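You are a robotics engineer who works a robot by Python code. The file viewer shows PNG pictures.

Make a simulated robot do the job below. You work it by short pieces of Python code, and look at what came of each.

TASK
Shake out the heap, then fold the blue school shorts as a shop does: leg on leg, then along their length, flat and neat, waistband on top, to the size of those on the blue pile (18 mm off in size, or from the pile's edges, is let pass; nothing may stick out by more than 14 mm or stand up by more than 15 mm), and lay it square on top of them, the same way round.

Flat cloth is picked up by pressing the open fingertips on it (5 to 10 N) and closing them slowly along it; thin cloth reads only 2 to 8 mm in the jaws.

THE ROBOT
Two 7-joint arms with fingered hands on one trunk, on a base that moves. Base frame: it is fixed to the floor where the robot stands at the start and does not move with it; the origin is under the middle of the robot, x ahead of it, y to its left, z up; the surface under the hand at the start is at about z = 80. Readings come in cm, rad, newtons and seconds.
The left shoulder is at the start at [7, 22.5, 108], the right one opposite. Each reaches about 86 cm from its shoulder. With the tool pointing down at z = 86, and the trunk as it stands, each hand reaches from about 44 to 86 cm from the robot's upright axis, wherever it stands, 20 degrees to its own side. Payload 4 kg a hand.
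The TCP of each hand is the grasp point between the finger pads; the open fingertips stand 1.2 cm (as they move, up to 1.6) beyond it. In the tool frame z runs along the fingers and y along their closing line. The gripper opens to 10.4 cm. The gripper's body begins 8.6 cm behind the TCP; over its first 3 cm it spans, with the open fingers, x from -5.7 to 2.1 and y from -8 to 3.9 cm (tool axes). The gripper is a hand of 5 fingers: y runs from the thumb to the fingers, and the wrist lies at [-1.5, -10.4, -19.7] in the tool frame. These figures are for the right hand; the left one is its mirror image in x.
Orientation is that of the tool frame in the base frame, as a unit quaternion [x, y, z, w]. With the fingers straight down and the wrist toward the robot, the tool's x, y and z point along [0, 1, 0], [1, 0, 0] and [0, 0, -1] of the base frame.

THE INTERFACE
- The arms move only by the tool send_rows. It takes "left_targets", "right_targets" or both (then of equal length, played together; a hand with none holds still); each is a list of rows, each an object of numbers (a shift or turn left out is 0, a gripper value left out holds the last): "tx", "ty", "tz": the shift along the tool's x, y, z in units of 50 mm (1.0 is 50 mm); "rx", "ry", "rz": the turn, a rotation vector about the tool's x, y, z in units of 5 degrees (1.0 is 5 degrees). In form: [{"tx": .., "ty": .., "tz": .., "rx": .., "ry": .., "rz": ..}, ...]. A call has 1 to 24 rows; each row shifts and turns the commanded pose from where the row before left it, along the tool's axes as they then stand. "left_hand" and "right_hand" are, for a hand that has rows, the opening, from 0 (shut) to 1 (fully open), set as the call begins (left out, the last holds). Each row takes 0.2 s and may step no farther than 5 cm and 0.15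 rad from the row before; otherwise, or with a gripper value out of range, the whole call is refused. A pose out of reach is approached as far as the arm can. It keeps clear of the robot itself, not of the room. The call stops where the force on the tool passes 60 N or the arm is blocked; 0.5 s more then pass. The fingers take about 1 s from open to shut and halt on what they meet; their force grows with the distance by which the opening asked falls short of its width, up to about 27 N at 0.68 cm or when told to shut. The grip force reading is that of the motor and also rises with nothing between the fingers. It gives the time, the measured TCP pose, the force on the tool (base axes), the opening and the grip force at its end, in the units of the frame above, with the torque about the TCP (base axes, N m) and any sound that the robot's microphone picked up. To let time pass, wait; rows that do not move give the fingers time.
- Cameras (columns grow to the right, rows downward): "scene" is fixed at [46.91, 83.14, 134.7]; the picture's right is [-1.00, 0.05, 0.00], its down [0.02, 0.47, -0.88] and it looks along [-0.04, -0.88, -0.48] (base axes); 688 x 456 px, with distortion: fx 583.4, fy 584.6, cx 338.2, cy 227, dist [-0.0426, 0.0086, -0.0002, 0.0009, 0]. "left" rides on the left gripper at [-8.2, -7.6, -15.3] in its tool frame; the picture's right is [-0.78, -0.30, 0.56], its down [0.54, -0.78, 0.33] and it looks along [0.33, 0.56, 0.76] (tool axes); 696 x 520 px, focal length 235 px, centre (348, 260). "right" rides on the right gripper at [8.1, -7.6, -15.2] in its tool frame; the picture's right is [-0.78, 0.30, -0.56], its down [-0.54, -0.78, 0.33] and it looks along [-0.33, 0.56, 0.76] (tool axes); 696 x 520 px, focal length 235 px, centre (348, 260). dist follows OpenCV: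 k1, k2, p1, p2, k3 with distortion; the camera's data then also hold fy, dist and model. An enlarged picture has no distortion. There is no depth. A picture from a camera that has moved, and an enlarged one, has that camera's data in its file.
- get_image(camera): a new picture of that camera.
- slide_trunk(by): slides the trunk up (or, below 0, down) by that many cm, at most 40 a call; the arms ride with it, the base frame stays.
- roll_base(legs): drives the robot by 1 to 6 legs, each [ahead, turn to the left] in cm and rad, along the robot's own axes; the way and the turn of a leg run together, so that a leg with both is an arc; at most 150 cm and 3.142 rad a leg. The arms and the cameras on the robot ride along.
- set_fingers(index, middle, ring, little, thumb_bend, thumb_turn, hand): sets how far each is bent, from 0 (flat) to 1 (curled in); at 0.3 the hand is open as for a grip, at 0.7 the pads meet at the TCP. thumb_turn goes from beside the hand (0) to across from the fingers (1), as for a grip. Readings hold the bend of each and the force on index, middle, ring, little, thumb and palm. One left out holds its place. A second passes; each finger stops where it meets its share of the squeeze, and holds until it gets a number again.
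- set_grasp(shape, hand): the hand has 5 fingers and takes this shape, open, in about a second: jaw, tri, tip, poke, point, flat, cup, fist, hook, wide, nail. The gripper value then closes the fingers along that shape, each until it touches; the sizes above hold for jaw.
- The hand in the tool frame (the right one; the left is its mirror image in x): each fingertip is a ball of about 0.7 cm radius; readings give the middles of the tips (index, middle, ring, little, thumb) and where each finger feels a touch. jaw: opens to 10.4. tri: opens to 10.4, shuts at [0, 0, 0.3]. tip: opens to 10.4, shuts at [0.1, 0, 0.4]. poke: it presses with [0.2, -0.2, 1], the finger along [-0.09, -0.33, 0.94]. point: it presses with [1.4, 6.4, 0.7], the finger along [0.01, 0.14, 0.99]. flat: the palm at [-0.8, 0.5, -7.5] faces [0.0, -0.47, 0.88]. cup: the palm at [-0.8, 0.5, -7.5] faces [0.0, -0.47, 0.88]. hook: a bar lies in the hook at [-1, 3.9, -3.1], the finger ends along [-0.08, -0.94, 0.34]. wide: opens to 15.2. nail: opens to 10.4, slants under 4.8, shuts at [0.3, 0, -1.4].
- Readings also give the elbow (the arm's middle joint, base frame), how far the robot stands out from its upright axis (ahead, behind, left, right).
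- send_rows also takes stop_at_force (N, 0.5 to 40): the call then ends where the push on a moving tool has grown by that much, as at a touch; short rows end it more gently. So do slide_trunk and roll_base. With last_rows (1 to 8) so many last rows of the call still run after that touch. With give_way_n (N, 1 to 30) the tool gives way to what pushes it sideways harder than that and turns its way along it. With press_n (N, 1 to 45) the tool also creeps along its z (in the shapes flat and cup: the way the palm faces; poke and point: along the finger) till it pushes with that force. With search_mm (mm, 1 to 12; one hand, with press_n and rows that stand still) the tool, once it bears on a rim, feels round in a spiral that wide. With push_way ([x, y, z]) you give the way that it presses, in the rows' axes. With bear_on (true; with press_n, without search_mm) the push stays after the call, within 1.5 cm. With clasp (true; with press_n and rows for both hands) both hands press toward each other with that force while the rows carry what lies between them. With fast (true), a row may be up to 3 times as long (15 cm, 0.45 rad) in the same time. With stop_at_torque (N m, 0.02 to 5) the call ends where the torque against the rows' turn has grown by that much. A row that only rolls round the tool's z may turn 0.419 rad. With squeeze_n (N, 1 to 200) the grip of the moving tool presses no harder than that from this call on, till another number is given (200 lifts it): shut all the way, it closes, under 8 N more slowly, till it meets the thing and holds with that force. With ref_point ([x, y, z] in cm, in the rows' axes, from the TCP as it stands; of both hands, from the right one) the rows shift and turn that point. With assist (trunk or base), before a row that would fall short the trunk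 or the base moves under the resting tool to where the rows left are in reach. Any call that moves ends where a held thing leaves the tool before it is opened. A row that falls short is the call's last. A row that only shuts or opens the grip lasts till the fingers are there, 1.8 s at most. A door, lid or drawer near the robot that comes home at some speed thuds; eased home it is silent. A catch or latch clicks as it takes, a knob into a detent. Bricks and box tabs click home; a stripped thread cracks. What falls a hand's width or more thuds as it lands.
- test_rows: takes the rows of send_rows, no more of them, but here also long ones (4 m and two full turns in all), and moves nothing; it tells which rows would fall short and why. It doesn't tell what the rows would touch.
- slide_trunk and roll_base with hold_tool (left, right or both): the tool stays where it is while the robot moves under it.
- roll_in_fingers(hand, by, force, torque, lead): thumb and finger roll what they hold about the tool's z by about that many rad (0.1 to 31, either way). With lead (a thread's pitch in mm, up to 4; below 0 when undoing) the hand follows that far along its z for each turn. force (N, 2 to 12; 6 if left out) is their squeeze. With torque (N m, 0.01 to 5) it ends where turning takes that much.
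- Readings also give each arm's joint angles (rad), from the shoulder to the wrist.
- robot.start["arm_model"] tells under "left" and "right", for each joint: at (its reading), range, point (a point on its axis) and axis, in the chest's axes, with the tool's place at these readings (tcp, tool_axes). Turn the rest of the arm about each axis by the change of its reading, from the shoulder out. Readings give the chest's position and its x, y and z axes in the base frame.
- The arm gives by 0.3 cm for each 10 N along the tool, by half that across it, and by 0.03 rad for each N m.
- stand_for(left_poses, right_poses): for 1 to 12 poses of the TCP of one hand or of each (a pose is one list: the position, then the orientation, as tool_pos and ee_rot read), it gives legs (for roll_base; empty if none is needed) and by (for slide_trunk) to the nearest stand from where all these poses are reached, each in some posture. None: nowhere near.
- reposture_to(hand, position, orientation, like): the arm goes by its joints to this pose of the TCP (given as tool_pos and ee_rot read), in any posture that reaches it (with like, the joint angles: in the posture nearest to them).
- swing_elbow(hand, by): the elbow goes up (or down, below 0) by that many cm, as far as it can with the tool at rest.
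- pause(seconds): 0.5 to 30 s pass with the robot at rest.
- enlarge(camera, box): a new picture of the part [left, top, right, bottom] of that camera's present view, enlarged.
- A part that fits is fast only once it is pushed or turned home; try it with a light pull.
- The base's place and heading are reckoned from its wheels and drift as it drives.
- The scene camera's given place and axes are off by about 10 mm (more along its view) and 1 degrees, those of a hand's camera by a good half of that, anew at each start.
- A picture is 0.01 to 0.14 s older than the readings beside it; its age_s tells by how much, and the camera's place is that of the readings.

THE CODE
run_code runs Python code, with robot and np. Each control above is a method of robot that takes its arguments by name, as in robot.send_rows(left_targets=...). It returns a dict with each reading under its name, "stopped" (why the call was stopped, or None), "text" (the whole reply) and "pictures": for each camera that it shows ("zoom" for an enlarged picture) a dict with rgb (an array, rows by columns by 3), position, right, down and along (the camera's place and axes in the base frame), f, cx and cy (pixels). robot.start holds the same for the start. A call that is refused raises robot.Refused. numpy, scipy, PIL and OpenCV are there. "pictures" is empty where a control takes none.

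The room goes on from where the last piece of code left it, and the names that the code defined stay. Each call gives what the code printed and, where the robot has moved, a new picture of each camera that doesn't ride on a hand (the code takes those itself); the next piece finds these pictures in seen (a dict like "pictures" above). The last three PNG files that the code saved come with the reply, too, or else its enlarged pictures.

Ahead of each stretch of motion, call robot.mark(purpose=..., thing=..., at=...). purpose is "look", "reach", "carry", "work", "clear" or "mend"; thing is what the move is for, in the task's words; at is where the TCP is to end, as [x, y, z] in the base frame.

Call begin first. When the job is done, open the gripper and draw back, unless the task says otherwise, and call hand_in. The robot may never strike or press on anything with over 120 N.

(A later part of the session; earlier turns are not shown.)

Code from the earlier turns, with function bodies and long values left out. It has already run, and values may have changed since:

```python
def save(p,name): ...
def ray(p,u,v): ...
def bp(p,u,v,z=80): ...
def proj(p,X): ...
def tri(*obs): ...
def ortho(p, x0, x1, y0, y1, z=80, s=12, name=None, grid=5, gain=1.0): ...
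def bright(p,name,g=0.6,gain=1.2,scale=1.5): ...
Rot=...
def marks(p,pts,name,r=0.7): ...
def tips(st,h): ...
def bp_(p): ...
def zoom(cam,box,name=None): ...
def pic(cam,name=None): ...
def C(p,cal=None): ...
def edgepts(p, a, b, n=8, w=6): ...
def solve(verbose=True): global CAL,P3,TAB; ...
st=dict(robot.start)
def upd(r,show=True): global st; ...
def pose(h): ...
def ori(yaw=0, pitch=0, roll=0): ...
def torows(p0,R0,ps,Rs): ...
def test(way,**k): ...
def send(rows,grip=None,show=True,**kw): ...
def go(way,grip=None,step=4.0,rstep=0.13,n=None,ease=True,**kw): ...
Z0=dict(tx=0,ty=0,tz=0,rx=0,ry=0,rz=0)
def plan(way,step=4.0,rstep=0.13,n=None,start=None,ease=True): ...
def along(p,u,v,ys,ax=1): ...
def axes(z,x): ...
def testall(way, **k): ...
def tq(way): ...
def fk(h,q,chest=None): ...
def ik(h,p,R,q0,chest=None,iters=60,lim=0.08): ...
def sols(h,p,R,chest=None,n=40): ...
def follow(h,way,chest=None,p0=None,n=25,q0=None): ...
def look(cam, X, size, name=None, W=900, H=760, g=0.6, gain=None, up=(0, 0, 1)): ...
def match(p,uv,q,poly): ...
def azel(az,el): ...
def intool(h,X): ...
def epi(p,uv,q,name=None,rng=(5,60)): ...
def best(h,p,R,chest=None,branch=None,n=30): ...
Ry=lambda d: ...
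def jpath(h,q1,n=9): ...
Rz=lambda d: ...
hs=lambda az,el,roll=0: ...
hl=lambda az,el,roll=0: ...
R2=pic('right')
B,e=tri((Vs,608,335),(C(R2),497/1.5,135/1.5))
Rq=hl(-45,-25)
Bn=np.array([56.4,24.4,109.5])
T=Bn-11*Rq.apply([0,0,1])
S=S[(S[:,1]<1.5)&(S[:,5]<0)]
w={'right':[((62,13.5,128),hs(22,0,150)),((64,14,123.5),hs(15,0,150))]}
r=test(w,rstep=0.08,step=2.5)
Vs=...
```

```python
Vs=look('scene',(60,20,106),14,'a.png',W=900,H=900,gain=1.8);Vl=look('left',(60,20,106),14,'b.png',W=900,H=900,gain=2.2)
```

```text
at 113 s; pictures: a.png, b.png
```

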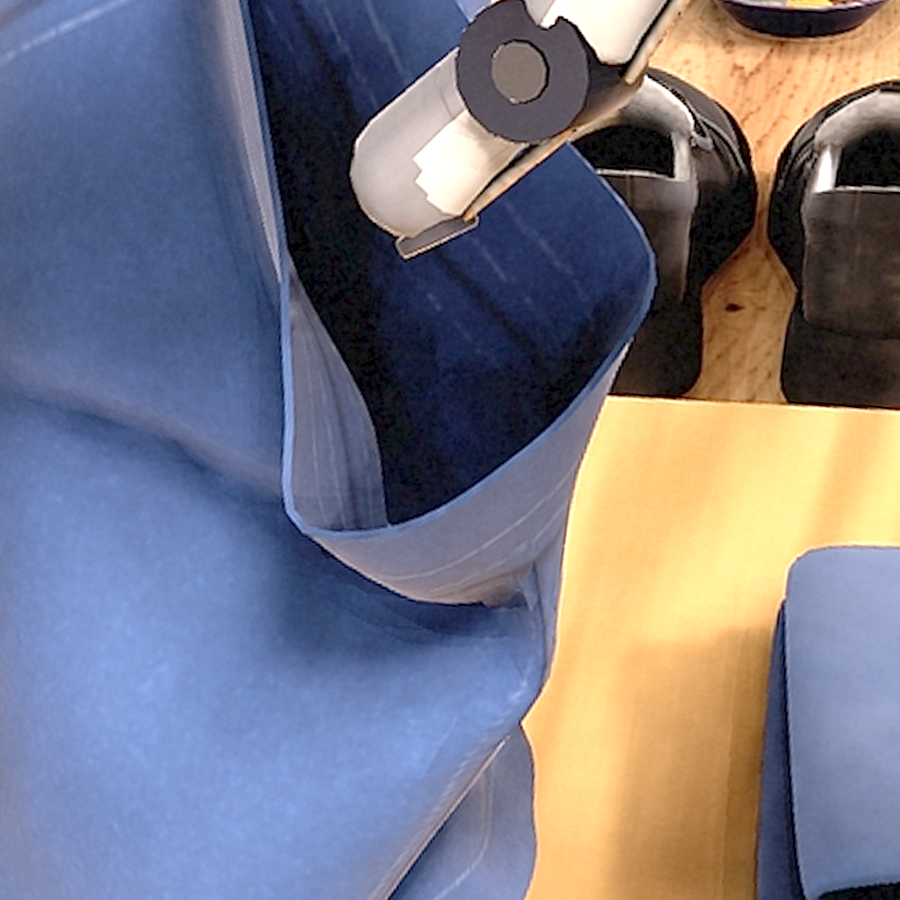

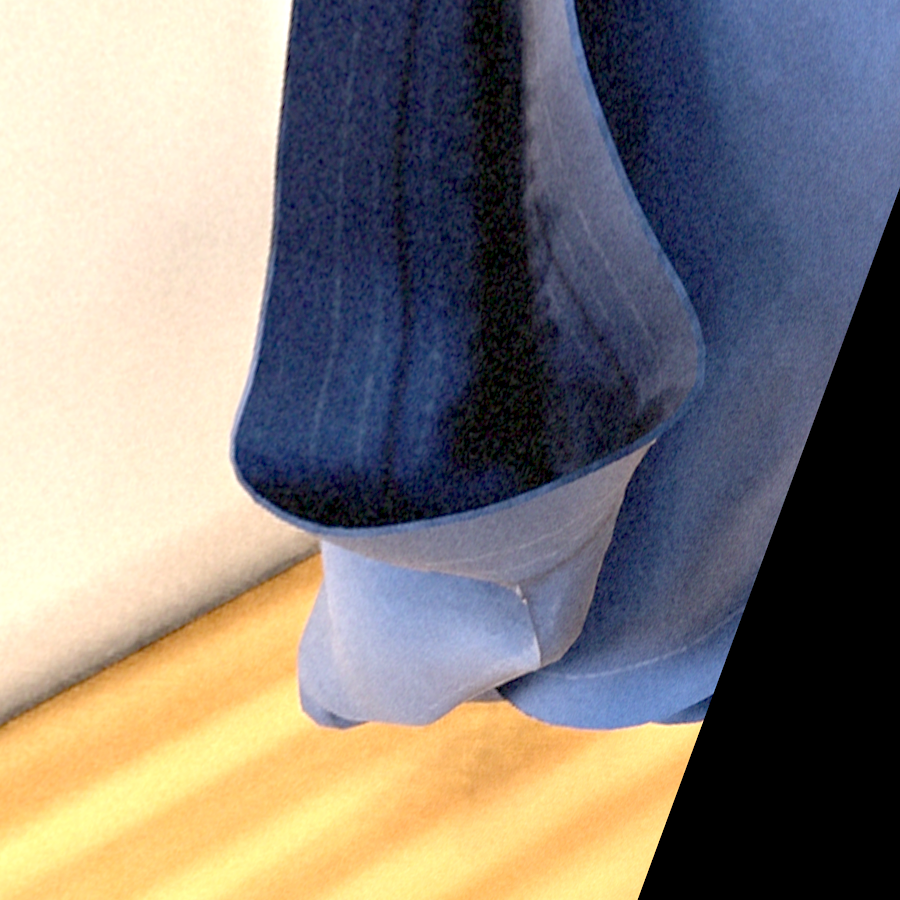

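```python
rimS=[(247,0),(268,170),(287,270),(287,400),(288,505),(310,530),(360,533),(410,523),(470,490),(540,437),(600,375),(635,325),(655,275),(640,225),(600,175),(570,145)]
rimL=[(288,0),(272,260),(255,370),(233,455),(255,498),(320,528),(400,530),(480,513),(560,487),(650,440),(695,392),(704,345),(680,285),(630,190),(575,30)]
def matchall(p,uv,q,poly,thr=0.15):
    poly=np.array(poly,float); t=np.linspace(0,len(poly)-1,400); pp=np.stack([np.interp(t,range(len(poly)),poly[:,i]) for i in (0,1)],1)
    res=[tri((p,*uv),(q,*x)) for x in pp]; e=np.array([r[1][0] for r in res]); out=[]
    for k in range(1,len(e)-1):
        if e[k]<=e[k-1] and e[k]<e[k+1] and e[k]<thr: out.append((res[k][0].round(1).tolist(),pp[k].round().tolist()))
    return out
for uv in rimL: print(uv,matchall(Vl,uv,Vs,rimS,0.4))
print('seam at band',tri((Vs,525,590),(Vl,522,588)),'seam knee',tri((Vs,535,700),(Vl,540,666)))
```

```text
(288, 0) [([62.8, 20.8, 112.8], [252.0, 38.0])]
(272, 260) [([62.1, 21.7, 109.1], [287.0, 293.0])]
(255, 370) [([62.0, 22.2, 107.2], [287.0, 424.0]), ([56.9, 24.5, 112.4], [597.0, 172.0])]
(233, 455) [([61.7, 22.9, 106.0], [298.0, 517.0]), ([61.6, 22.9, 105.9], [309.0, 529.0]), ([56.3, 25.1, 112.0], [635.0, 219.0])]
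(255, 498) [([60.8, 23.0, 105.8], [353.0, 533.0]), ([60.6, 23.1, 106.0], [368.0, 531.0]), ([60.5, 23.1, 106.1], [376.0, 530.0]), ([60.4, 23.1, 106.1], [383.0, 528.0]), ([60.4, 23.2, 106.2], [389.0, 527.0]), ([60.3, 23.2, 106.3], [396.0, 526.0]), ([60.2, 23.2, 106.3], [404.0, 524.0]), ([60.0, 23.3, 106.4], [412.0, 522.0]), ([60.0, 23.3, 106.5], [416.0, 520.0]), ([59.9, 23.4, 106.6], [423.0, 516.0]), ([59.8, 23.4, 106.7], [428.0, 513.0]), ([59.7, 23.4, 106.7], [432.0, 511.0]), ([59.7, 23.4, 106.8], [437.0, 508.0]), ([59.6, 23.5, 106.9], [441.0, 506.0]), ([59.5, 23.5, 107.0], [448.0, 502.0]), ([59.4, 23.5, 107.0], [452.0, 500.0]), ([59.4, 23.6, 107.1], [457.0, 497.0]), ([59.3, 23.6, 107.2], [461.0, 495.0]), ([59.2, 23.6, 107.3], [468.0, 491.0]), ([59.1, 23.7, 107.4], [476.0, 486.0]), ([58.9, 23.8, 107.6], [489.0, 476.0]), ([58.7, 23.8, 107.8], [499.0, 468.0]), ([58.5, 23.9, 108.0], [513.0, 458.0]), ([56.1, 25.0, 111.4], [649.0, 257.0])]
(320, 528) [([59.3, 22.7, 106.5], [459.0, 496.0]), ([59.2, 22.7, 106.6], [466.0, 492.0]), ([59.1, 22.8, 106.7], [473.0, 488.0]), ([58.9, 22.8, 106.8], [481.0, 482.0]), ([58.8, 22.9, 107.0], [489.0, 476.0]), ([58.7, 23.0, 107.2], [499.0, 468.0]), ([58.5, 23.0, 107.3], [507.0, 462.0]), ([58.4, 23.1, 107.4], [515.0, 456.0]), ([58.2, 23.2, 107.6], [526.0, 448.0]), ([58.1, 23.2, 107.8], [534.0, 442.0]), ([56.4, 24.1, 110.1], [637.0, 320.0]), ([56.4, 24.1, 110.1], [638.0, 317.0]), ([56.3, 24.1, 110.2], [640.0, 313.0]), ([56.3, 24.1, 110.3], [642.0, 307.0]), ([56.3, 24.2, 110.3], [644.0, 304.0]), ([56.2, 24.2, 110.4], [645.0, 300.0]), ([56.2, 24.2, 110.5], [647.0, 294.0]), ([56.2, 24.2, 110.5], [649.0, 290.0]), ([56.1, 24.2, 110.6], [650.0, 287.0]), ([56.1, 24.3, 110.7], [653.0, 281.0]), ([56.0, 24.3, 110.8], [654.0, 277.0])]
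(400, 530) [([57.1, 22.6, 108.5], [600.0, 375.0]), ([57.1, 22.6, 108.7], [605.0, 367.0]), ([57.0, 22.7, 108.8], [609.0, 362.0]), ([56.9, 22.7, 108.9], [614.0, 354.0]), ([56.8, 22.8, 109.0], [618.0, 349.0]), ([56.7, 22.8, 109.2], [624.0, 341.0]), ([56.6, 22.9, 109.3], [629.0, 334.0]), ([56.6, 22.9, 109.4], [633.0, 328.0]), ([56.5, 23.0, 109.5], [635.0, 324.0]), ([56.5, 23.0, 109.5], [637.0, 320.0]), ([56.4, 23.0, 109.6], [638.0, 317.0]), ([56.4, 23.0, 109.7], [640.0, 313.0]), ([56.4, 23.1, 109.7], [641.0, 309.0]), ([56.3, 23.1, 109.8], [644.0, 304.0]), ([56.3, 23.1, 109.9], [645.0, 300.0]), ([56.3, 23.1, 109.9], [647.0, 296.0]), ([56.2, 23.2, 110.0], [648.0, 292.0]), ([56.2, 23.2, 110.1], [650.0, 287.0]), ([56.2, 23.2, 110.1], [652.0, 283.0]), ([56.1, 23.2, 110.2], [653.0, 279.0])]
(480, 513) [([57.3, 21.3, 108.0], [603.0, 371.0]), ([57.2, 21.3, 108.1], [607.0, 366.0]), ([57.1, 21.4, 108.2], [612.0, 358.0]), ([57.1, 21.4, 108.4], [616.0, 352.0]), ([57.0, 21.5, 108.5], [621.0, 345.0]), ([56.9, 21.6, 108.7], [626.0, 337.0]), ([56.8, 21.6, 108.8], [630.0, 332.0]), ([56.7, 21.7, 108.9], [635.0, 324.0]), ([56.6, 21.7, 109.0], [638.0, 319.0]), ([56.6, 21.8, 109.1], [639.0, 315.0]), ([56.6, 21.8, 109.1], [641.0, 311.0]), ([56.5, 21.8, 109.2], [643.0, 305.0]), ([56.5, 21.9, 109.3], [644.0, 302.0]), ([56.5, 21.9, 109.4], [646.0, 298.0]), ([56.4, 21.9, 109.5], [648.0, 292.0]), ([56.4, 21.9, 109.5], [650.0, 289.0]), ([56.3, 22.0, 109.6], [651.0, 285.0]), ([56.3, 22.0, 109.7], [653.0, 281.0]), ([56.2, 22.0, 109.8], [655.0, 275.0])]
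(560, 487) [([58.6, 18.9, 106.0], [548.0, 429.0]), ([57.6, 19.7, 107.3], [603.0, 371.0]), ([57.5, 19.8, 107.5], [607.0, 366.0]), ([57.4, 19.8, 107.6], [612.0, 358.0]), ([57.3, 19.9, 107.7], [616.0, 352.0]), ([57.2, 20.0, 107.9], [621.0, 345.0]), ([57.1, 20.1, 108.0], [625.0, 339.0]), ([57.0, 20.1, 108.2], [630.0, 332.0]), ([57.0, 20.2, 108.3], [634.0, 326.0]), ([56.9, 20.2, 108.4], [636.0, 322.0]), ([56.9, 20.3, 108.4], [638.0, 319.0]), ([56.8, 20.3, 108.5], [640.0, 313.0]), ([56.8, 20.4, 108.6], [641.0, 309.0]), ([56.8, 20.4, 108.7], [643.0, 305.0]), ([56.7, 20.4, 108.8], [645.0, 300.0]), ([56.7, 20.5, 108.8], [647.0, 296.0]), ([56.6, 20.5, 108.9], [649.0, 290.0]), ([56.6, 20.6, 109.0], [650.0, 287.0]), ([56.6, 20.6, 109.1], [652.0, 283.0]), ([56.5, 20.6, 109.2], [654.0, 277.0])]
(650, 440) [([60.1, 15.8, 103.9], [497.0, 470.0]), ([59.9, 16.0, 104.0], [505.0, 464.0]), ([59.8, 16.1, 104.2], [513.0, 458.0]), ([59.6, 16.2, 104.4], [521.0, 452.0]), ([59.5, 16.3, 104.5], [526.0, 448.0]), ([59.4, 16.4, 104.7], [534.0, 442.0]), ([57.7, 18.0, 107.1], [620.0, 347.0]), ([57.6, 18.0, 107.2], [624.0, 341.0]), ([57.5, 18.1, 107.4], [628.0, 336.0]), ([57.5, 18.2, 107.5], [632.0, 330.0]), ([57.4, 18.3, 107.6], [635.0, 324.0]), ([57.3, 18.3, 107.7], [638.0, 319.0]), ([57.3, 18.4, 107.8], [639.0, 315.0]), ([57.2, 18.4, 107.9], [641.0, 309.0]), ([57.2, 18.5, 108.0], [644.0, 304.0]), ([57.1, 18.5, 108.1], [645.0, 300.0]), ([57.1, 18.6, 108.2], [647.0, 294.0]), ([57.0, 18.6, 108.3], [650.0, 289.0]), ([57.0, 18.7, 108.4], [651.0, 285.0]), ([56.9, 18.7, 108.5], [653.0, 279.0]), ([56.9, 18.8, 108.6], [655.0, 275.0])]
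(695, 392) [([62.8, 12.4, 101.0], [383.0, 528.0]), ([62.6, 12.6, 101.2], [395.0, 526.0]), ([62.3, 12.8, 101.4], [412.0, 522.0]), ([62.2, 12.9, 101.5], [416.0, 520.0]), ([62.1, 13.0, 101.6], [421.0, 517.0]), ([62.0, 13.1, 101.8], [428.0, 513.0]), ([61.9, 13.2, 101.9], [432.0, 511.0]), ([61.8, 13.2, 102.0], [437.0, 508.0]), ([61.7, 13.3, 102.1], [441.0, 506.0]), ([61.6, 13.4, 102.2], [448.0, 502.0]), ([61.5, 13.5, 102.3], [452.0, 500.0]), ([61.4, 13.6, 102.4], [457.0, 497.0]), ([61.3, 13.7, 102.5], [461.0, 495.0]), ([61.2, 13.7, 102.6], [466.0, 492.0]), ([61.2, 13.8, 102.7], [471.0, 490.0]), ([61.0, 14.0, 102.9], [478.0, 484.0]), ([60.8, 14.2, 103.2], [489.0, 476.0]), ([60.6, 14.3, 103.4], [497.0, 470.0]), ([60.4, 14.5, 103.6], [507.0, 462.0]), ([60.2, 14.6, 103.8], [515.0, 456.0]), ([60.0, 14.8, 104.1], [526.0, 448.0]), ([59.8, 15.0, 104.3], [536.0, 440.0]), ([57.2, 17.6, 108.3], [654.0, 272.0])]
(704, 345) [([64.6, 10.6, 100.0], [309.0, 529.0]), ([63.5, 11.5, 100.8], [374.0, 530.0]), ([57.5, 17.3, 108.9], [642.0, 230.0])]
(680, 285) [([64.8, 11.4, 101.9], [287.0, 448.0]), ([58.0, 17.4, 109.6], [607.0, 183.0])]
(630, 190) [([64.3, 13.4, 105.5], [287.0, 303.0])]
(575, 30) [([64.3, 14.8, 109.4], [261.0, 115.0])]
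seam at band (array([ 58.91,  19.3 , 103.35]), [0.03, 0.03]) seam knee (array([ 58.76,  18.97, 101.22]), [0.07, 0.07])
at 113 s; pictures: none, as the robot has not moved
```

```python
wv=np.array([0.59,0.73,-0.34]); zq=np.array([0.54,-0.68,-0.5]); Rq=axes(zq,np.cross(wv,zq)); print(Rq.as_matrix().T)
G=np.array([59.55,19.4,105.6]); T=G-8*Rq.apply([0,0,1]); print(T)
S=sols('left',T,Rq,n=80); print(S)
print(tq({'left':[(T,Rq),(G,Rq)]})); follow('left',[(T,Rq),(G,Rq)])
```

```text
[[-0.6   0.11 -0.8 ]
 [ 0.6   0.73 -0.34]
 [ 0.54 -0.68 -0.5 ]]
[ 55.24  24.83 109.59]
[[  0.58   0.64  -0.05   2.23  -2.45   1.71  -1.25  23.16  42.24  96.79  37.5   30.8  121.84]
 [  0.85   1.17  -0.59   2.23   0.91  -1.29   2.29  18.67  52.41 109.89  37.5   30.8  121.84]
 [  0.85   1.17  -0.59   2.23   0.91  -1.29   2.29  18.67  52.42 109.91  37.5   30.8  121.84]
 [  0.86   1.17  -0.6    2.23  -2.23   1.28  -0.85  18.65  52.45 110.01  37.5   30.8  121.84]
 [  2.37   1.24  -2.33   2.23   0.96  -0.85   2.65  16.39  53.29 125.49  37.5   30.8  121.84]
 [ -0.74   1.91   0.78   2.23   0.96  -0.84   2.66  16.37  53.19 125.89  37.5   30.8  121.84]
 [ -0.44   2.11   0.37   2.23   0.91  -0.64   2.88  16.19  50.48 132.91  37.5   30.8  121.84]
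 [ -0.34   2.36   0.14   2.23  -2.44   0.44   0.11  16.66  45.58 139.49  37.5   30.8  121.84]]
every row is in reach
   left [ 55.24  24.83 109.59] q [ 2.11  1.3  -2.03  2.23  0.97 -0.93  2.57] elbow [ 16.64  53.79 122.57] wrist [ 37.5   30.8  121.84] err 0.0
   left [ 59.55  19.4  105.6 ] q [ 1.95  1.05 -2.03  2.12  0.78 -0.91  2.83] elbow [ 24.11  50.18 123.81] wrist [ 41.81  25.37 117.85] err 0.0
at 115 s; pictures: scene
```

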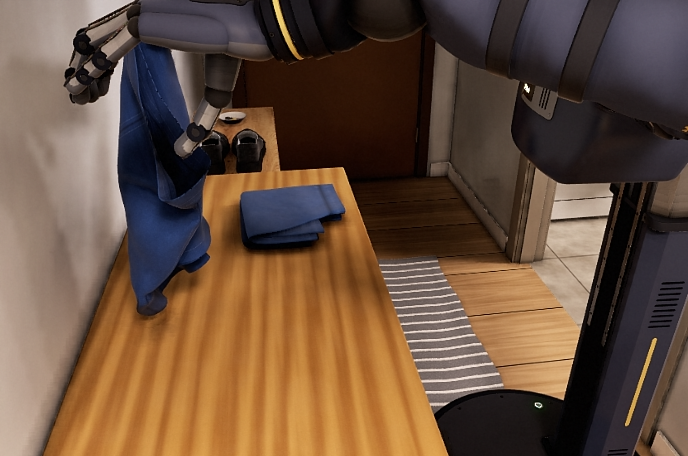

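```python
T=G-9*Rq.apply([0,0,1])+[0,0,-0.5]
q,e,pts=ik('left',T,Rq,[0.8,1.05,-0.45,2.23,0.9,-1.4,2.25]); print(q,e,pts[3]); print(jpath('left',q))
robot.mark(purpose='reach',thing='second waistband corner of the shorts',at=G.tolist())
upd(robot.reposture_to(hand='left',position=T.tolist(),orientation=Rq.as_quat().tolist(),like=q.tolist()))
print(st['left_joint angles'],st['left_elbow'])
Vs=look('scene',(60,20,105),18,'a.png',W=900,H=900,gain=1.8);Vl=look('left',(60,20,105),18,'b.png',W=900,H=900,gain=2.2);Vr=look('right',(60,20,105),18,'c.png',W=900,H=900,gain=4)
```

```text
[ 0.72  1.12 -0.42  2.24  0.91 -1.34  2.23] 2.539998519895905e-05 [ 18.28  51.94 107.81]
[[ 59.98  34.91 119.05]
 [ 59.59  31.66 117.6 ]
 [ 59.06  28.67 116.2 ]
 [ 58.4   26.13 114.91]
 [ 57.67  24.21 113.77]
 [ 56.94  23.08 112.75]
 [ 56.23  22.86 111.79]
 [ 55.52  23.65 110.77]
 [ 54.7   25.51 109.59]]
t 119.1 stopped None
  left [54.73, 25.54, 109.57] F [1.5, 0.7, 3.8] open 6.9 grip 0.1 ff [0.0, 0.0, 0.0, 0.0, 0.0, 0.0]
  right [63.96, 13.97, 123.5] F [-1.6, -1.0, -0.8] open 0.0 grip 27.4 ff [0.1, 0.1, 0.0, 0.0, 0.0, 0.1]
[0.759, 1.162, -0.485, 2.243, 0.911, -1.299, 2.258] [17.9, 52.4, 109.1]
at 119 s; pictures: scene, a.png, b.png, c.png
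```

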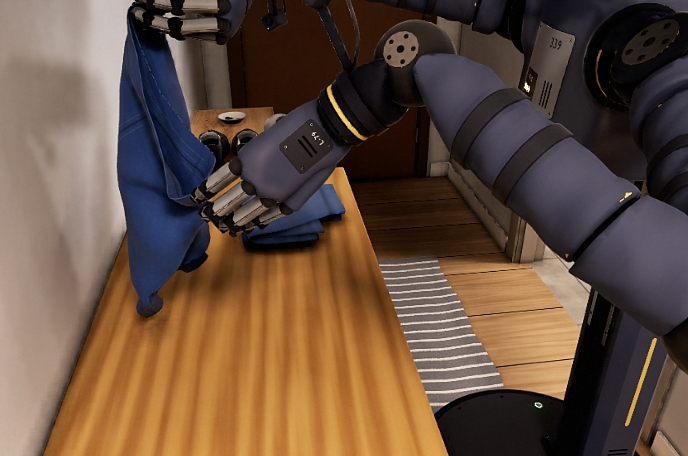

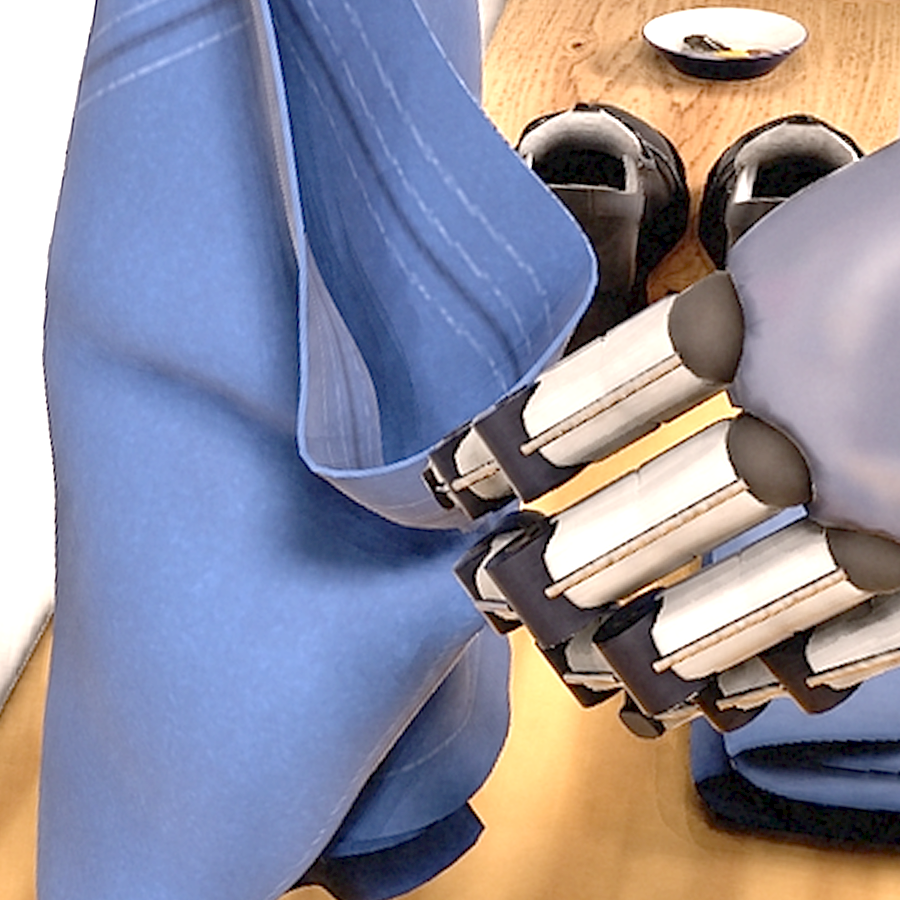

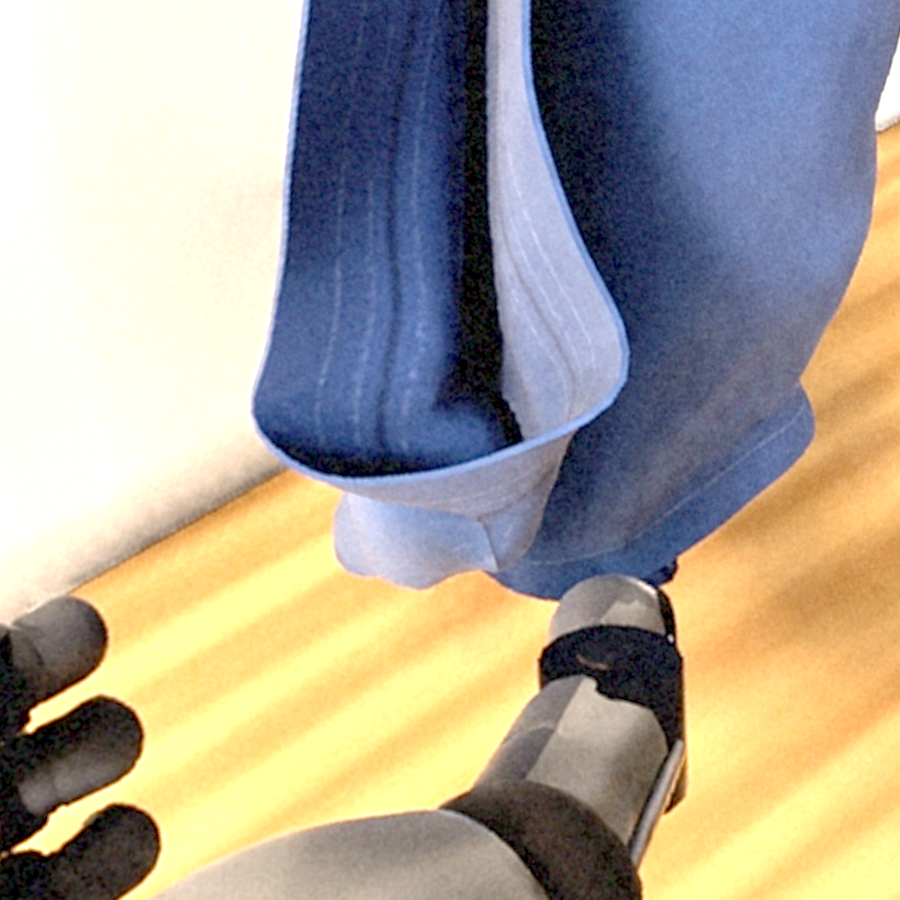

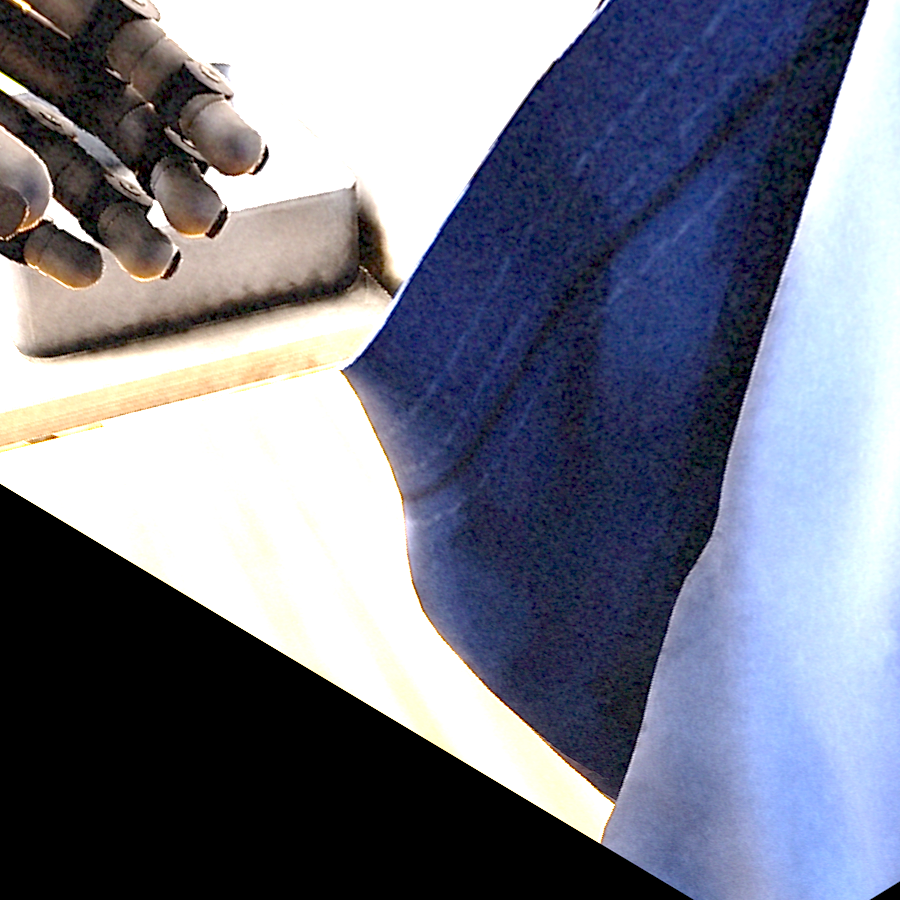

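```python
for nm,a,b in [('far lobe',(254,415),(302,458)),('near lobe',(628,352),(597,268))]:
    X,e=tri((Vl,*a),(Vs,*b)); print(nm,X,e,intool('left',X))
rimL=[(254,415),(270,448),(320,476),(370,480),(450,470),(520,448),(580,425),(615,395),(628,352)]
X,e,q=match(Vr,(343,370),Vl,rimL); print('outermost rim',X,e,q,intool('left',X))
X,e,q=match(Vl,(480,520),Vr,[(380,440),(403,498),(408,560),(420,605)]); print('seam base',X,e,q,intool('left',X))
for uv in [(280,280),(288,180),(300,50)]:
    X,e,q=match(Vl,uv,Vs,[(262,0),(290,170),(303,270),(302,440)]); print('far wall',X,round(e,2),intool('left',X))
for uv in [(600,280),(560,190),(530,60)]:
    X,e,q=match(Vl,uv,Vs,[(420,0),(470,95),(520,160),(575,220),(597,268)]); print('near wall',X,round(e,2),intool('left',X))
```

```text
far lobe [ 62.2   23.14 105.98] [0.04, 0.04] [-1.87  3.93  7.45]
near lobe [ 57.67  17.67 108.37] [0.24, 0.24] [-1.69 -3.56  7.51]
outermost rim [ 57.9   20.1  107.31] 0.0 [509. 451.] [-0.71 -1.3   6.52]
seam base [ 58.97  19.93 103.75] 0.0 [404. 513.] [1.47 0.44 9.  ]
far wall [ 62.43  22.1  108.85] 0.0 [-4.4   2.33  6.85]
far wall [ 62.72  21.57 110.73] 0.0 [-6.13  1.47  6.42]
far wall [ 63.22  20.85 112.77] 0.0 [-8.13  0.55  6.15]
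near wall [ 58.48  17.96 109.94] 0.0 [-3.39 -3.4   6.97]
near wall [ 59.52  18.16 111.25] 0.0 [-5.02 -3.09  6.74]
near wall [ 60.67  18.07 113.04] 0.0 [-7.15 -3.09  6.52]
at 119 s; pictures: none, as the robot has not moved
```

```python
p,R=pose('left'); G=p+R.apply([-1.3,0.2,9.3])
go({'left':[(p+R.apply([-1.0,0.2,3.5]),R),(G,R)]},grip={'left':1.0},step=1.8)
Vl=look('left',G,18,'c.png',W=900,H=900,gain=2.2)
upd(robot.send_rows(left_targets=[Z0]*6,left_hand=0.0))
print(st['left_bend'],st['left_fingertips'])
Vs=look('scene',G,18,'a.png',W=900,H=900,gain=1.8);Vl=look('left',G,18,'b.png',W=900,H=900,gain=2.2)
```

```text
t 121.1 stopped None
  left [60.66, 19.17, 105.82] F [0.8, 0.3, 4.0] open 9.77 grip 0.1 ff [0.1, 0.1, 0.0, 0.0, 0.0, 0.0]
  right [63.96, 13.98, 123.51] F [-0.1, -1.2, -0.9] open 0.0 grip 27.0 ff [0.0, 0.0, 0.0, 0.1, 0.0, 0.0]
t 124.1 stopped None
  left [60.64, 19.17, 105.84] F [0.9, 0.0, 4.1] open 3.37 grip 0.1 ff [0.0, 0.0, 0.0, 0.0, 0.0, 0.0]
  right [63.96, 13.97, 123.51] F [-0.1, -1.1, -0.8] open 0.0 grip 27.3 ff [0.0, 0.0, 0.1, 0.0, 0.0, 0.1]
[0.58, 0.58, 0.6, 0.58, 0.56, 1.0] [[-0.65, 2.32, 0.38], [1.11, 2.22, 0.51], [2.78, 2.02, 0.07], [4.35, 2.49, -1.13], [0.0, -2.52, 0.27]]
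at 125 s; pictures: scene, c.png, a.png, b.png
```

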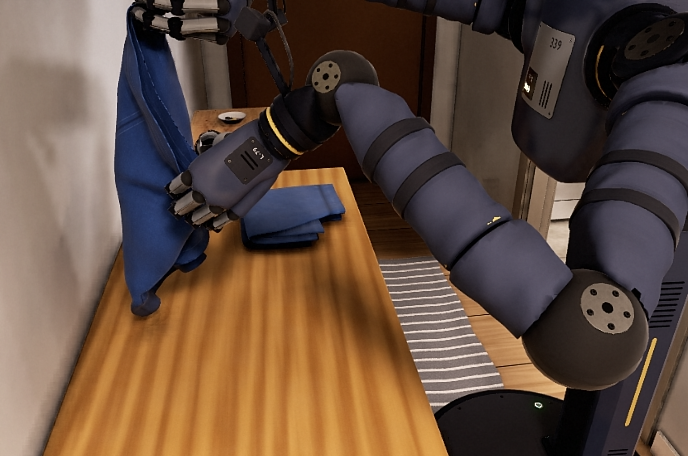

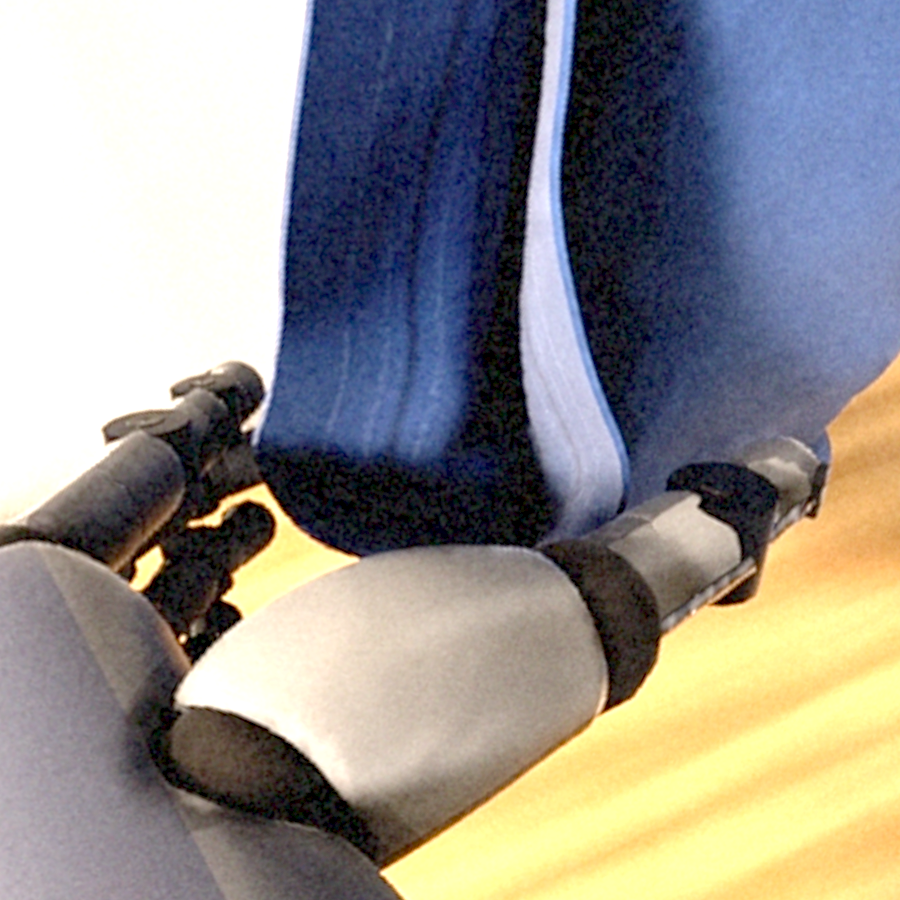

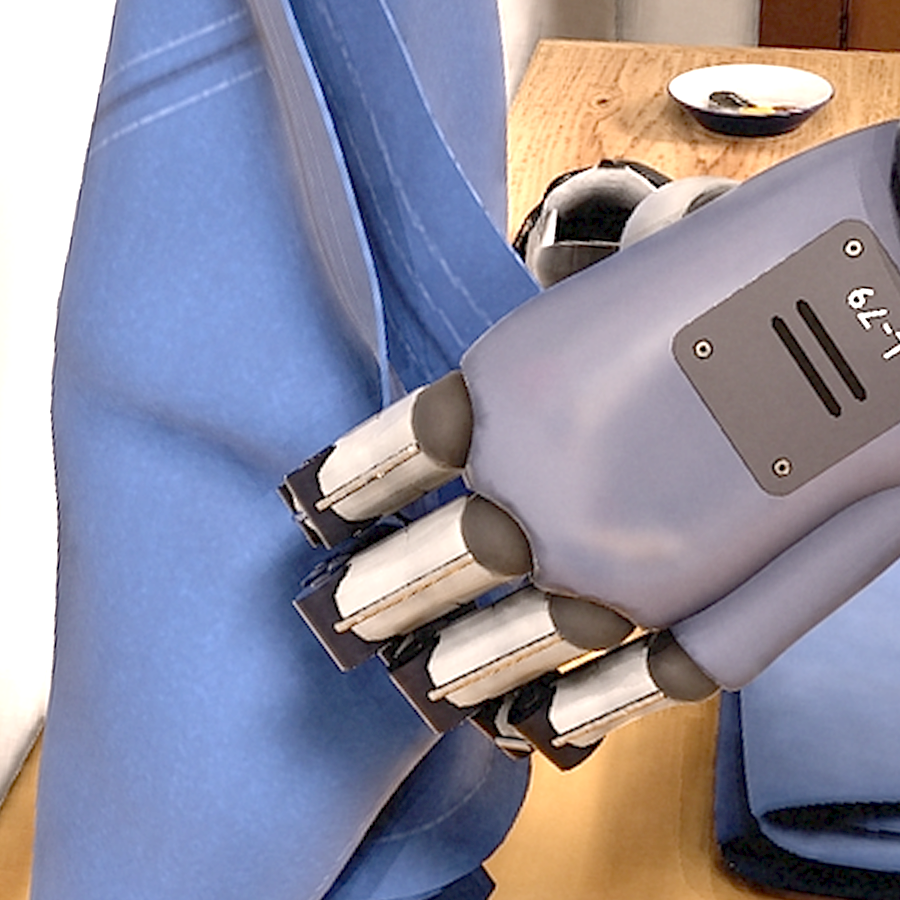

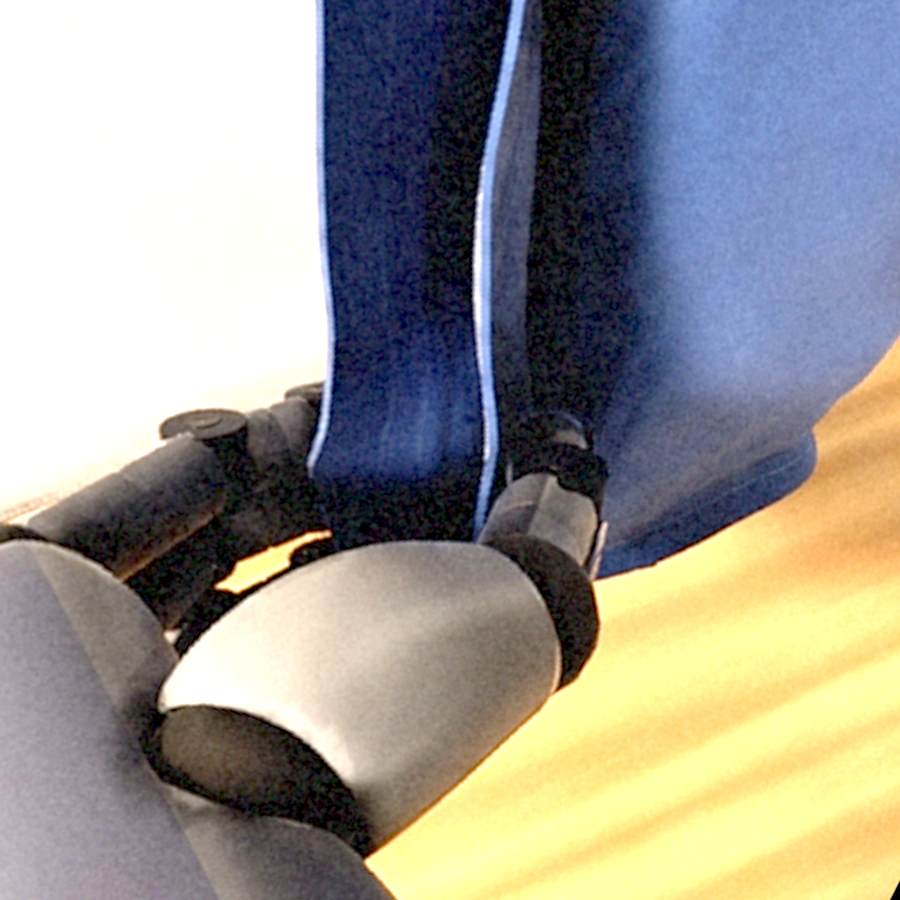

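```python
upd(robot.pause(seconds=0.5))
print(st['left_bend'],st['left_fingertips'])
Vs=look('scene',G+[0,0,6],26,'a.png',W=900,H=900,gain=1.6);Vl=look('left',G,18,'b.png',W=900,H=900,gain=2.2);Vr=look('right',G,22,'c.png',W=900,H=900,gain=4)
```

```text
t 127.5 stopped None
  left [60.64, 19.17, 105.85] F [1.3, 0.1, 4.5] open 0.0 grip 27.0 ff [0.0, 0.1, 0.1, 0.0, 0.0, 0.1]
  right [63.96, 13.97, 123.5] F [-0.4, -1.1, -0.7] open 0.0 grip 27.8 ff [0.0, 0.1, 0.0, 0.0, 0.1, 0.1]
[0.7, 0.71, 0.72, 0.72, 0.69, 1.0] [[-0.59, 0.2, 0.4], [0.98, 0.13, 0.51], [2.85, -0.04, 0.02], [4.22, 0.1, -1.25], [0.14, -1.08, 0.38]]
at 128 s; pictures: scene, a.png, b.png, c.png
```

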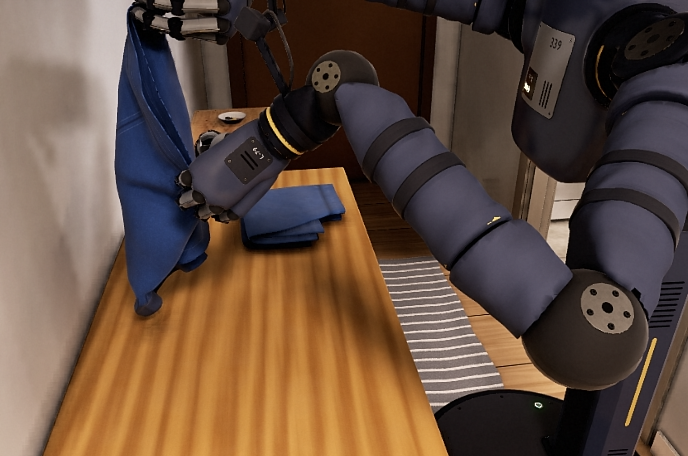

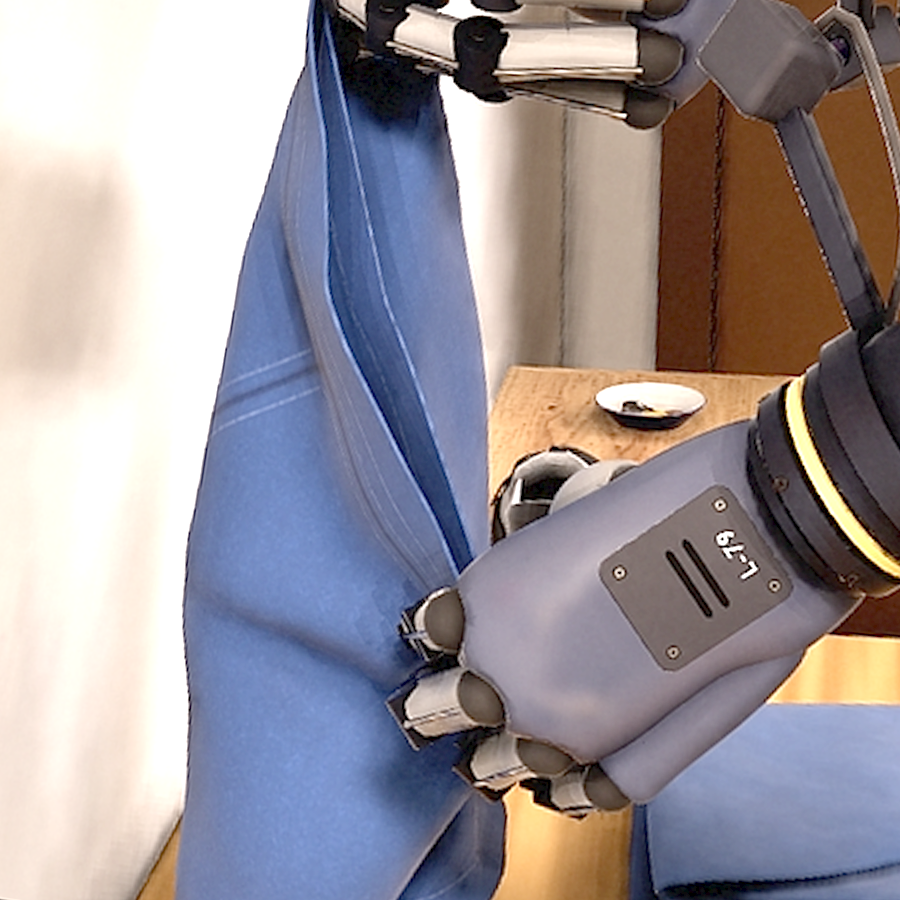

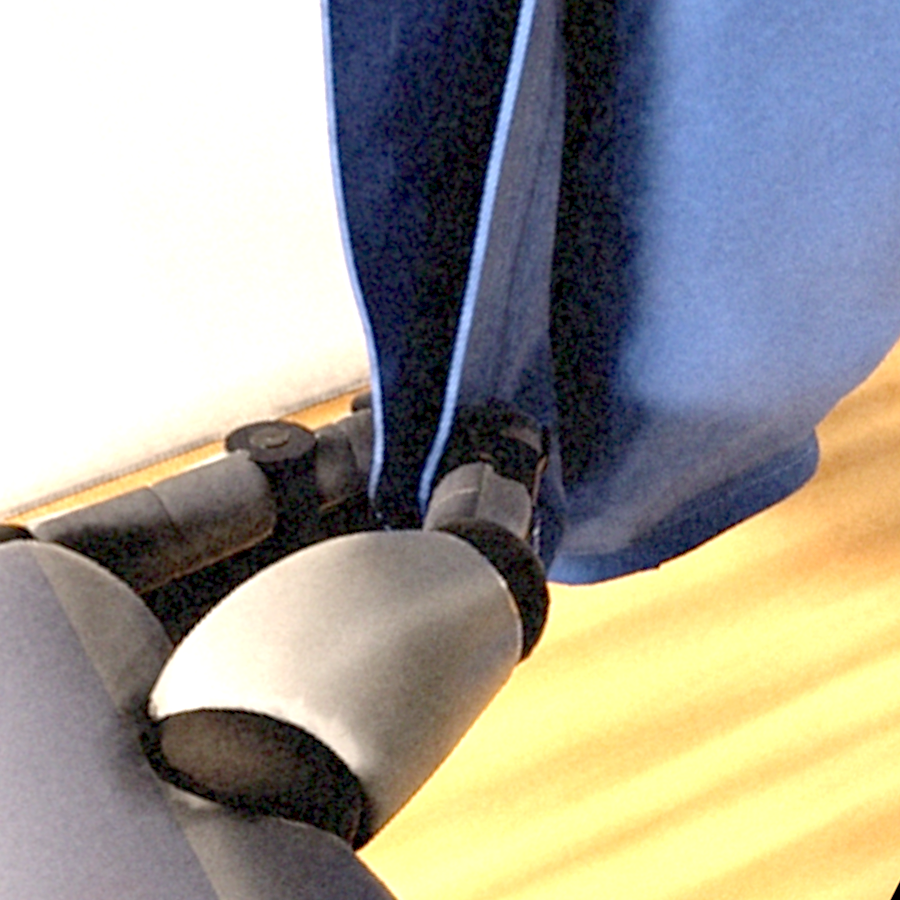

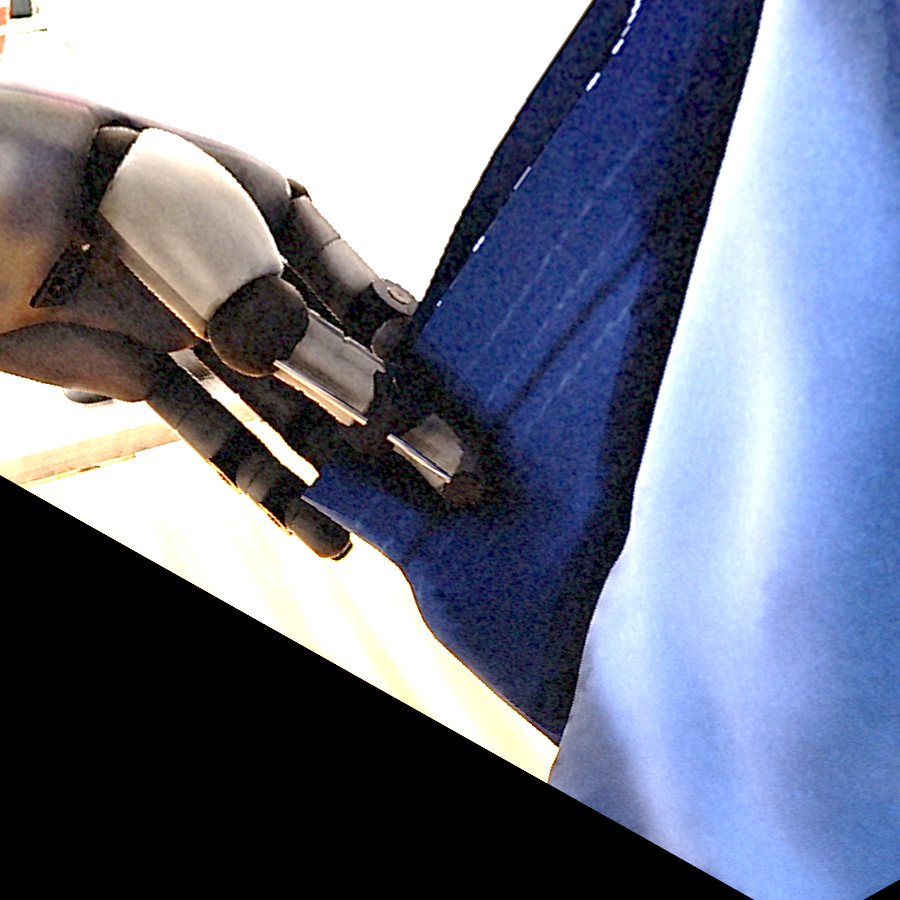

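```python
Rx=lambda d: Rot.from_euler('x',d,degrees=True)
def pair(cx,cy,z,d=20.5,yaw=5):
    e=np.array([-np.sin(np.radians(yaw)),np.cos(np.radians(yaw)),0]); c=np.array([cx,cy,z]); return c+e*d/2,c-e*d/2
seq=[(56,21,119,Rx(-10)*ori(0,25),Ry(-55)*Rx(30)*ori(90)),
     (40,21,112,Rx(-15)*ori(-20,5),Ry(-35)*Rx(30)*ori(90)),
     (52,21,106,Rx(-10)*ori(-10,5),Ry(-35)*Rx(25)*ori(90)),
     (61,21,97,ori(0,5),Ry(-30)*Rx(20)*ori(90)),
     (67,21,83,ori(5,5),Ry(-30)*Rx(20)*ori(90))]
for dz in (0,8):
    W={'left':[],'right':[]}
    for cx,cy,z,a,b in seq:
        l,r_=pair(cx,cy,z-dz); W['left'].append((l,a)); W['right'].append((r_,b))
    print(dz,tq(W)); follow('left',W['left']); follow('right',W['right'])
```

```text
0 every row is in reach
   left [ 55.11  31.21 119.  ] q [ 1.21  1.24 -0.65  2.09  1.08 -1.26  0.86] elbow [ 18.56  53.37 115.37] wrist [ 37.31  35.03 132.  ] err 0.0
   left [ 39.11  31.21 112.  ] q [ 1.1   1.85 -0.78  2.28  1.96 -0.89  0.24] elbow [  0.71  54.6  122.85] wrist [ 28.23  41.43 128.66] err 0.0
   left [ 51.11  31.21 106.  ] q [ 1.01  1.36 -0.75  2.06  1.37 -1.11  0.57] elbow [ 14.67  54.52 114.98] wrist [ 39.43  37.99 123.83] err 0.0
   left [60.11 31.21 97.  ] q [ 1.02  1.04 -0.92  1.83  0.88 -1.21  0.71] elbow [ 23.05  50.14 109.51] wrist [ 47.98  32.71 115.74] err 0.0
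   left [66.11 31.21 83.  ] q [ 0.88  0.82 -1.02  1.46  0.64 -0.96  0.77] elbow [ 26.12  45.39 103.71] wrist [ 53.9   31.65 101.74] err 0.0
   right [ 56.89  10.79 119.  ] q [ 1.52  0.46 -1.23  1.74  1.52 -0.55 -0.94] elbow [ 37.37 -35.59 117.18] wrist [ 48.04  -8.12 127.03] err 0.0
   right [ 40.89  10.79 112.  ] q [ 1.4   0.54 -1.23  2.22  1.11 -0.69 -0.15] elbow [ 35.97 -37.9  113.74] wrist [ 35.32  -8.12 122.57] err 0.0
   right [ 52.89  10.79 106.  ] q [ 1.39  0.48 -1.35  1.83  1.38 -0.56 -0.6 ] elbow [ 36.72 -36.12 112.94] wrist [ 46.4   -7.02 117.89] err 0.0
   right [61.89 10.79 97.  ] q [ 1.28  0.32 -1.35  1.38  1.66 -0.6  -1.04] elbow [ 37.74 -31.07 109.28] wrist [ 55.71  -5.77 110.71] err 0.0
   right [67.89 10.79 83.  ] q [ 1.05  0.05 -1.16  0.75  1.91 -0.68 -1.76] elbow [ 36.12 -22.47 102.3 ] wrist [61.71 -5.77 96.71] err 0.0
8 every row is in reach
   left [ 55.11  31.21 111.  ] q [ 1.    1.35 -0.72  2.18  0.92 -1.03  0.99] elbow [ 14.91  54.44 114.72] wrist [ 37.31  35.03 124.  ] err 0.0
   left [ 39.11  31.21 104.  ] q [ 0.93  1.91 -0.95  2.35  1.84 -0.59  0.17] elbow [  0.19  54.17 124.64] wrist [ 28.23  41.43 120.66] err 0.0
   left [51.11 31.21 98.  ] q [ 0.85  1.4  -0.85  2.08  1.22 -0.89  0.61] elbow [ 13.32  54.74 114.24] wrist [ 39.43  37.99 115.83] err 0.0
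   left [60.11 31.21 89.  ] q [ 0.87  1.02 -0.97  1.78  0.75 -1.05  0.76] elbow [ 22.04  49.76 106.87] wrist [ 47.98  32.71 107.74] err 0.0
   left [66.11 31.21 75.  ] q [ 0.79  0.73 -1.04  1.29  0.54 -0.79  0.79] elbow [ 25.96  43.31 100.65] wrist [53.9  31.65 93.74] err 0.0
   right [ 56.89  10.79 111.  ] q [ 1.39  0.49 -1.32  1.78  1.41 -0.42 -0.96] elbow [ 36.63 -36.43 113.25] wrist [ 48.04  -8.12 119.03] err 0.0
   right [ 40.89  10.79 104.  ] q [ 1.14  0.55 -1.25  2.23  0.93 -0.66 -0.25] elbow [ 33.75 -38.02 106.27] wrist [ 35.32  -8.12 114.57] err 0.0
   right [52.89 10.79 98.  ] q [ 1.22  0.48 -1.39  1.79  1.28 -0.47 -0.67] elbow [ 35.51 -36.06 108.11] wrist [ 46.4   -7.01 109.89] err 0.0
   right [61.89 10.79 89.  ] q [ 1.14  0.29 -1.36  1.28  1.7  -0.53 -1.22] elbow [ 36.45 -30.05 104.97] wrist [ 55.71  -5.77 102.71] err 0.0
   right [67.89 10.79 75.  ] q [ 1.04 -0.21 -0.96  0.13  2.08 -0.81 -2.32] elbow [ 35.16 -13.89 102.93] wrist [61.59 -5.78 88.75] err 0.004
at 128 s; pictures: scene
```

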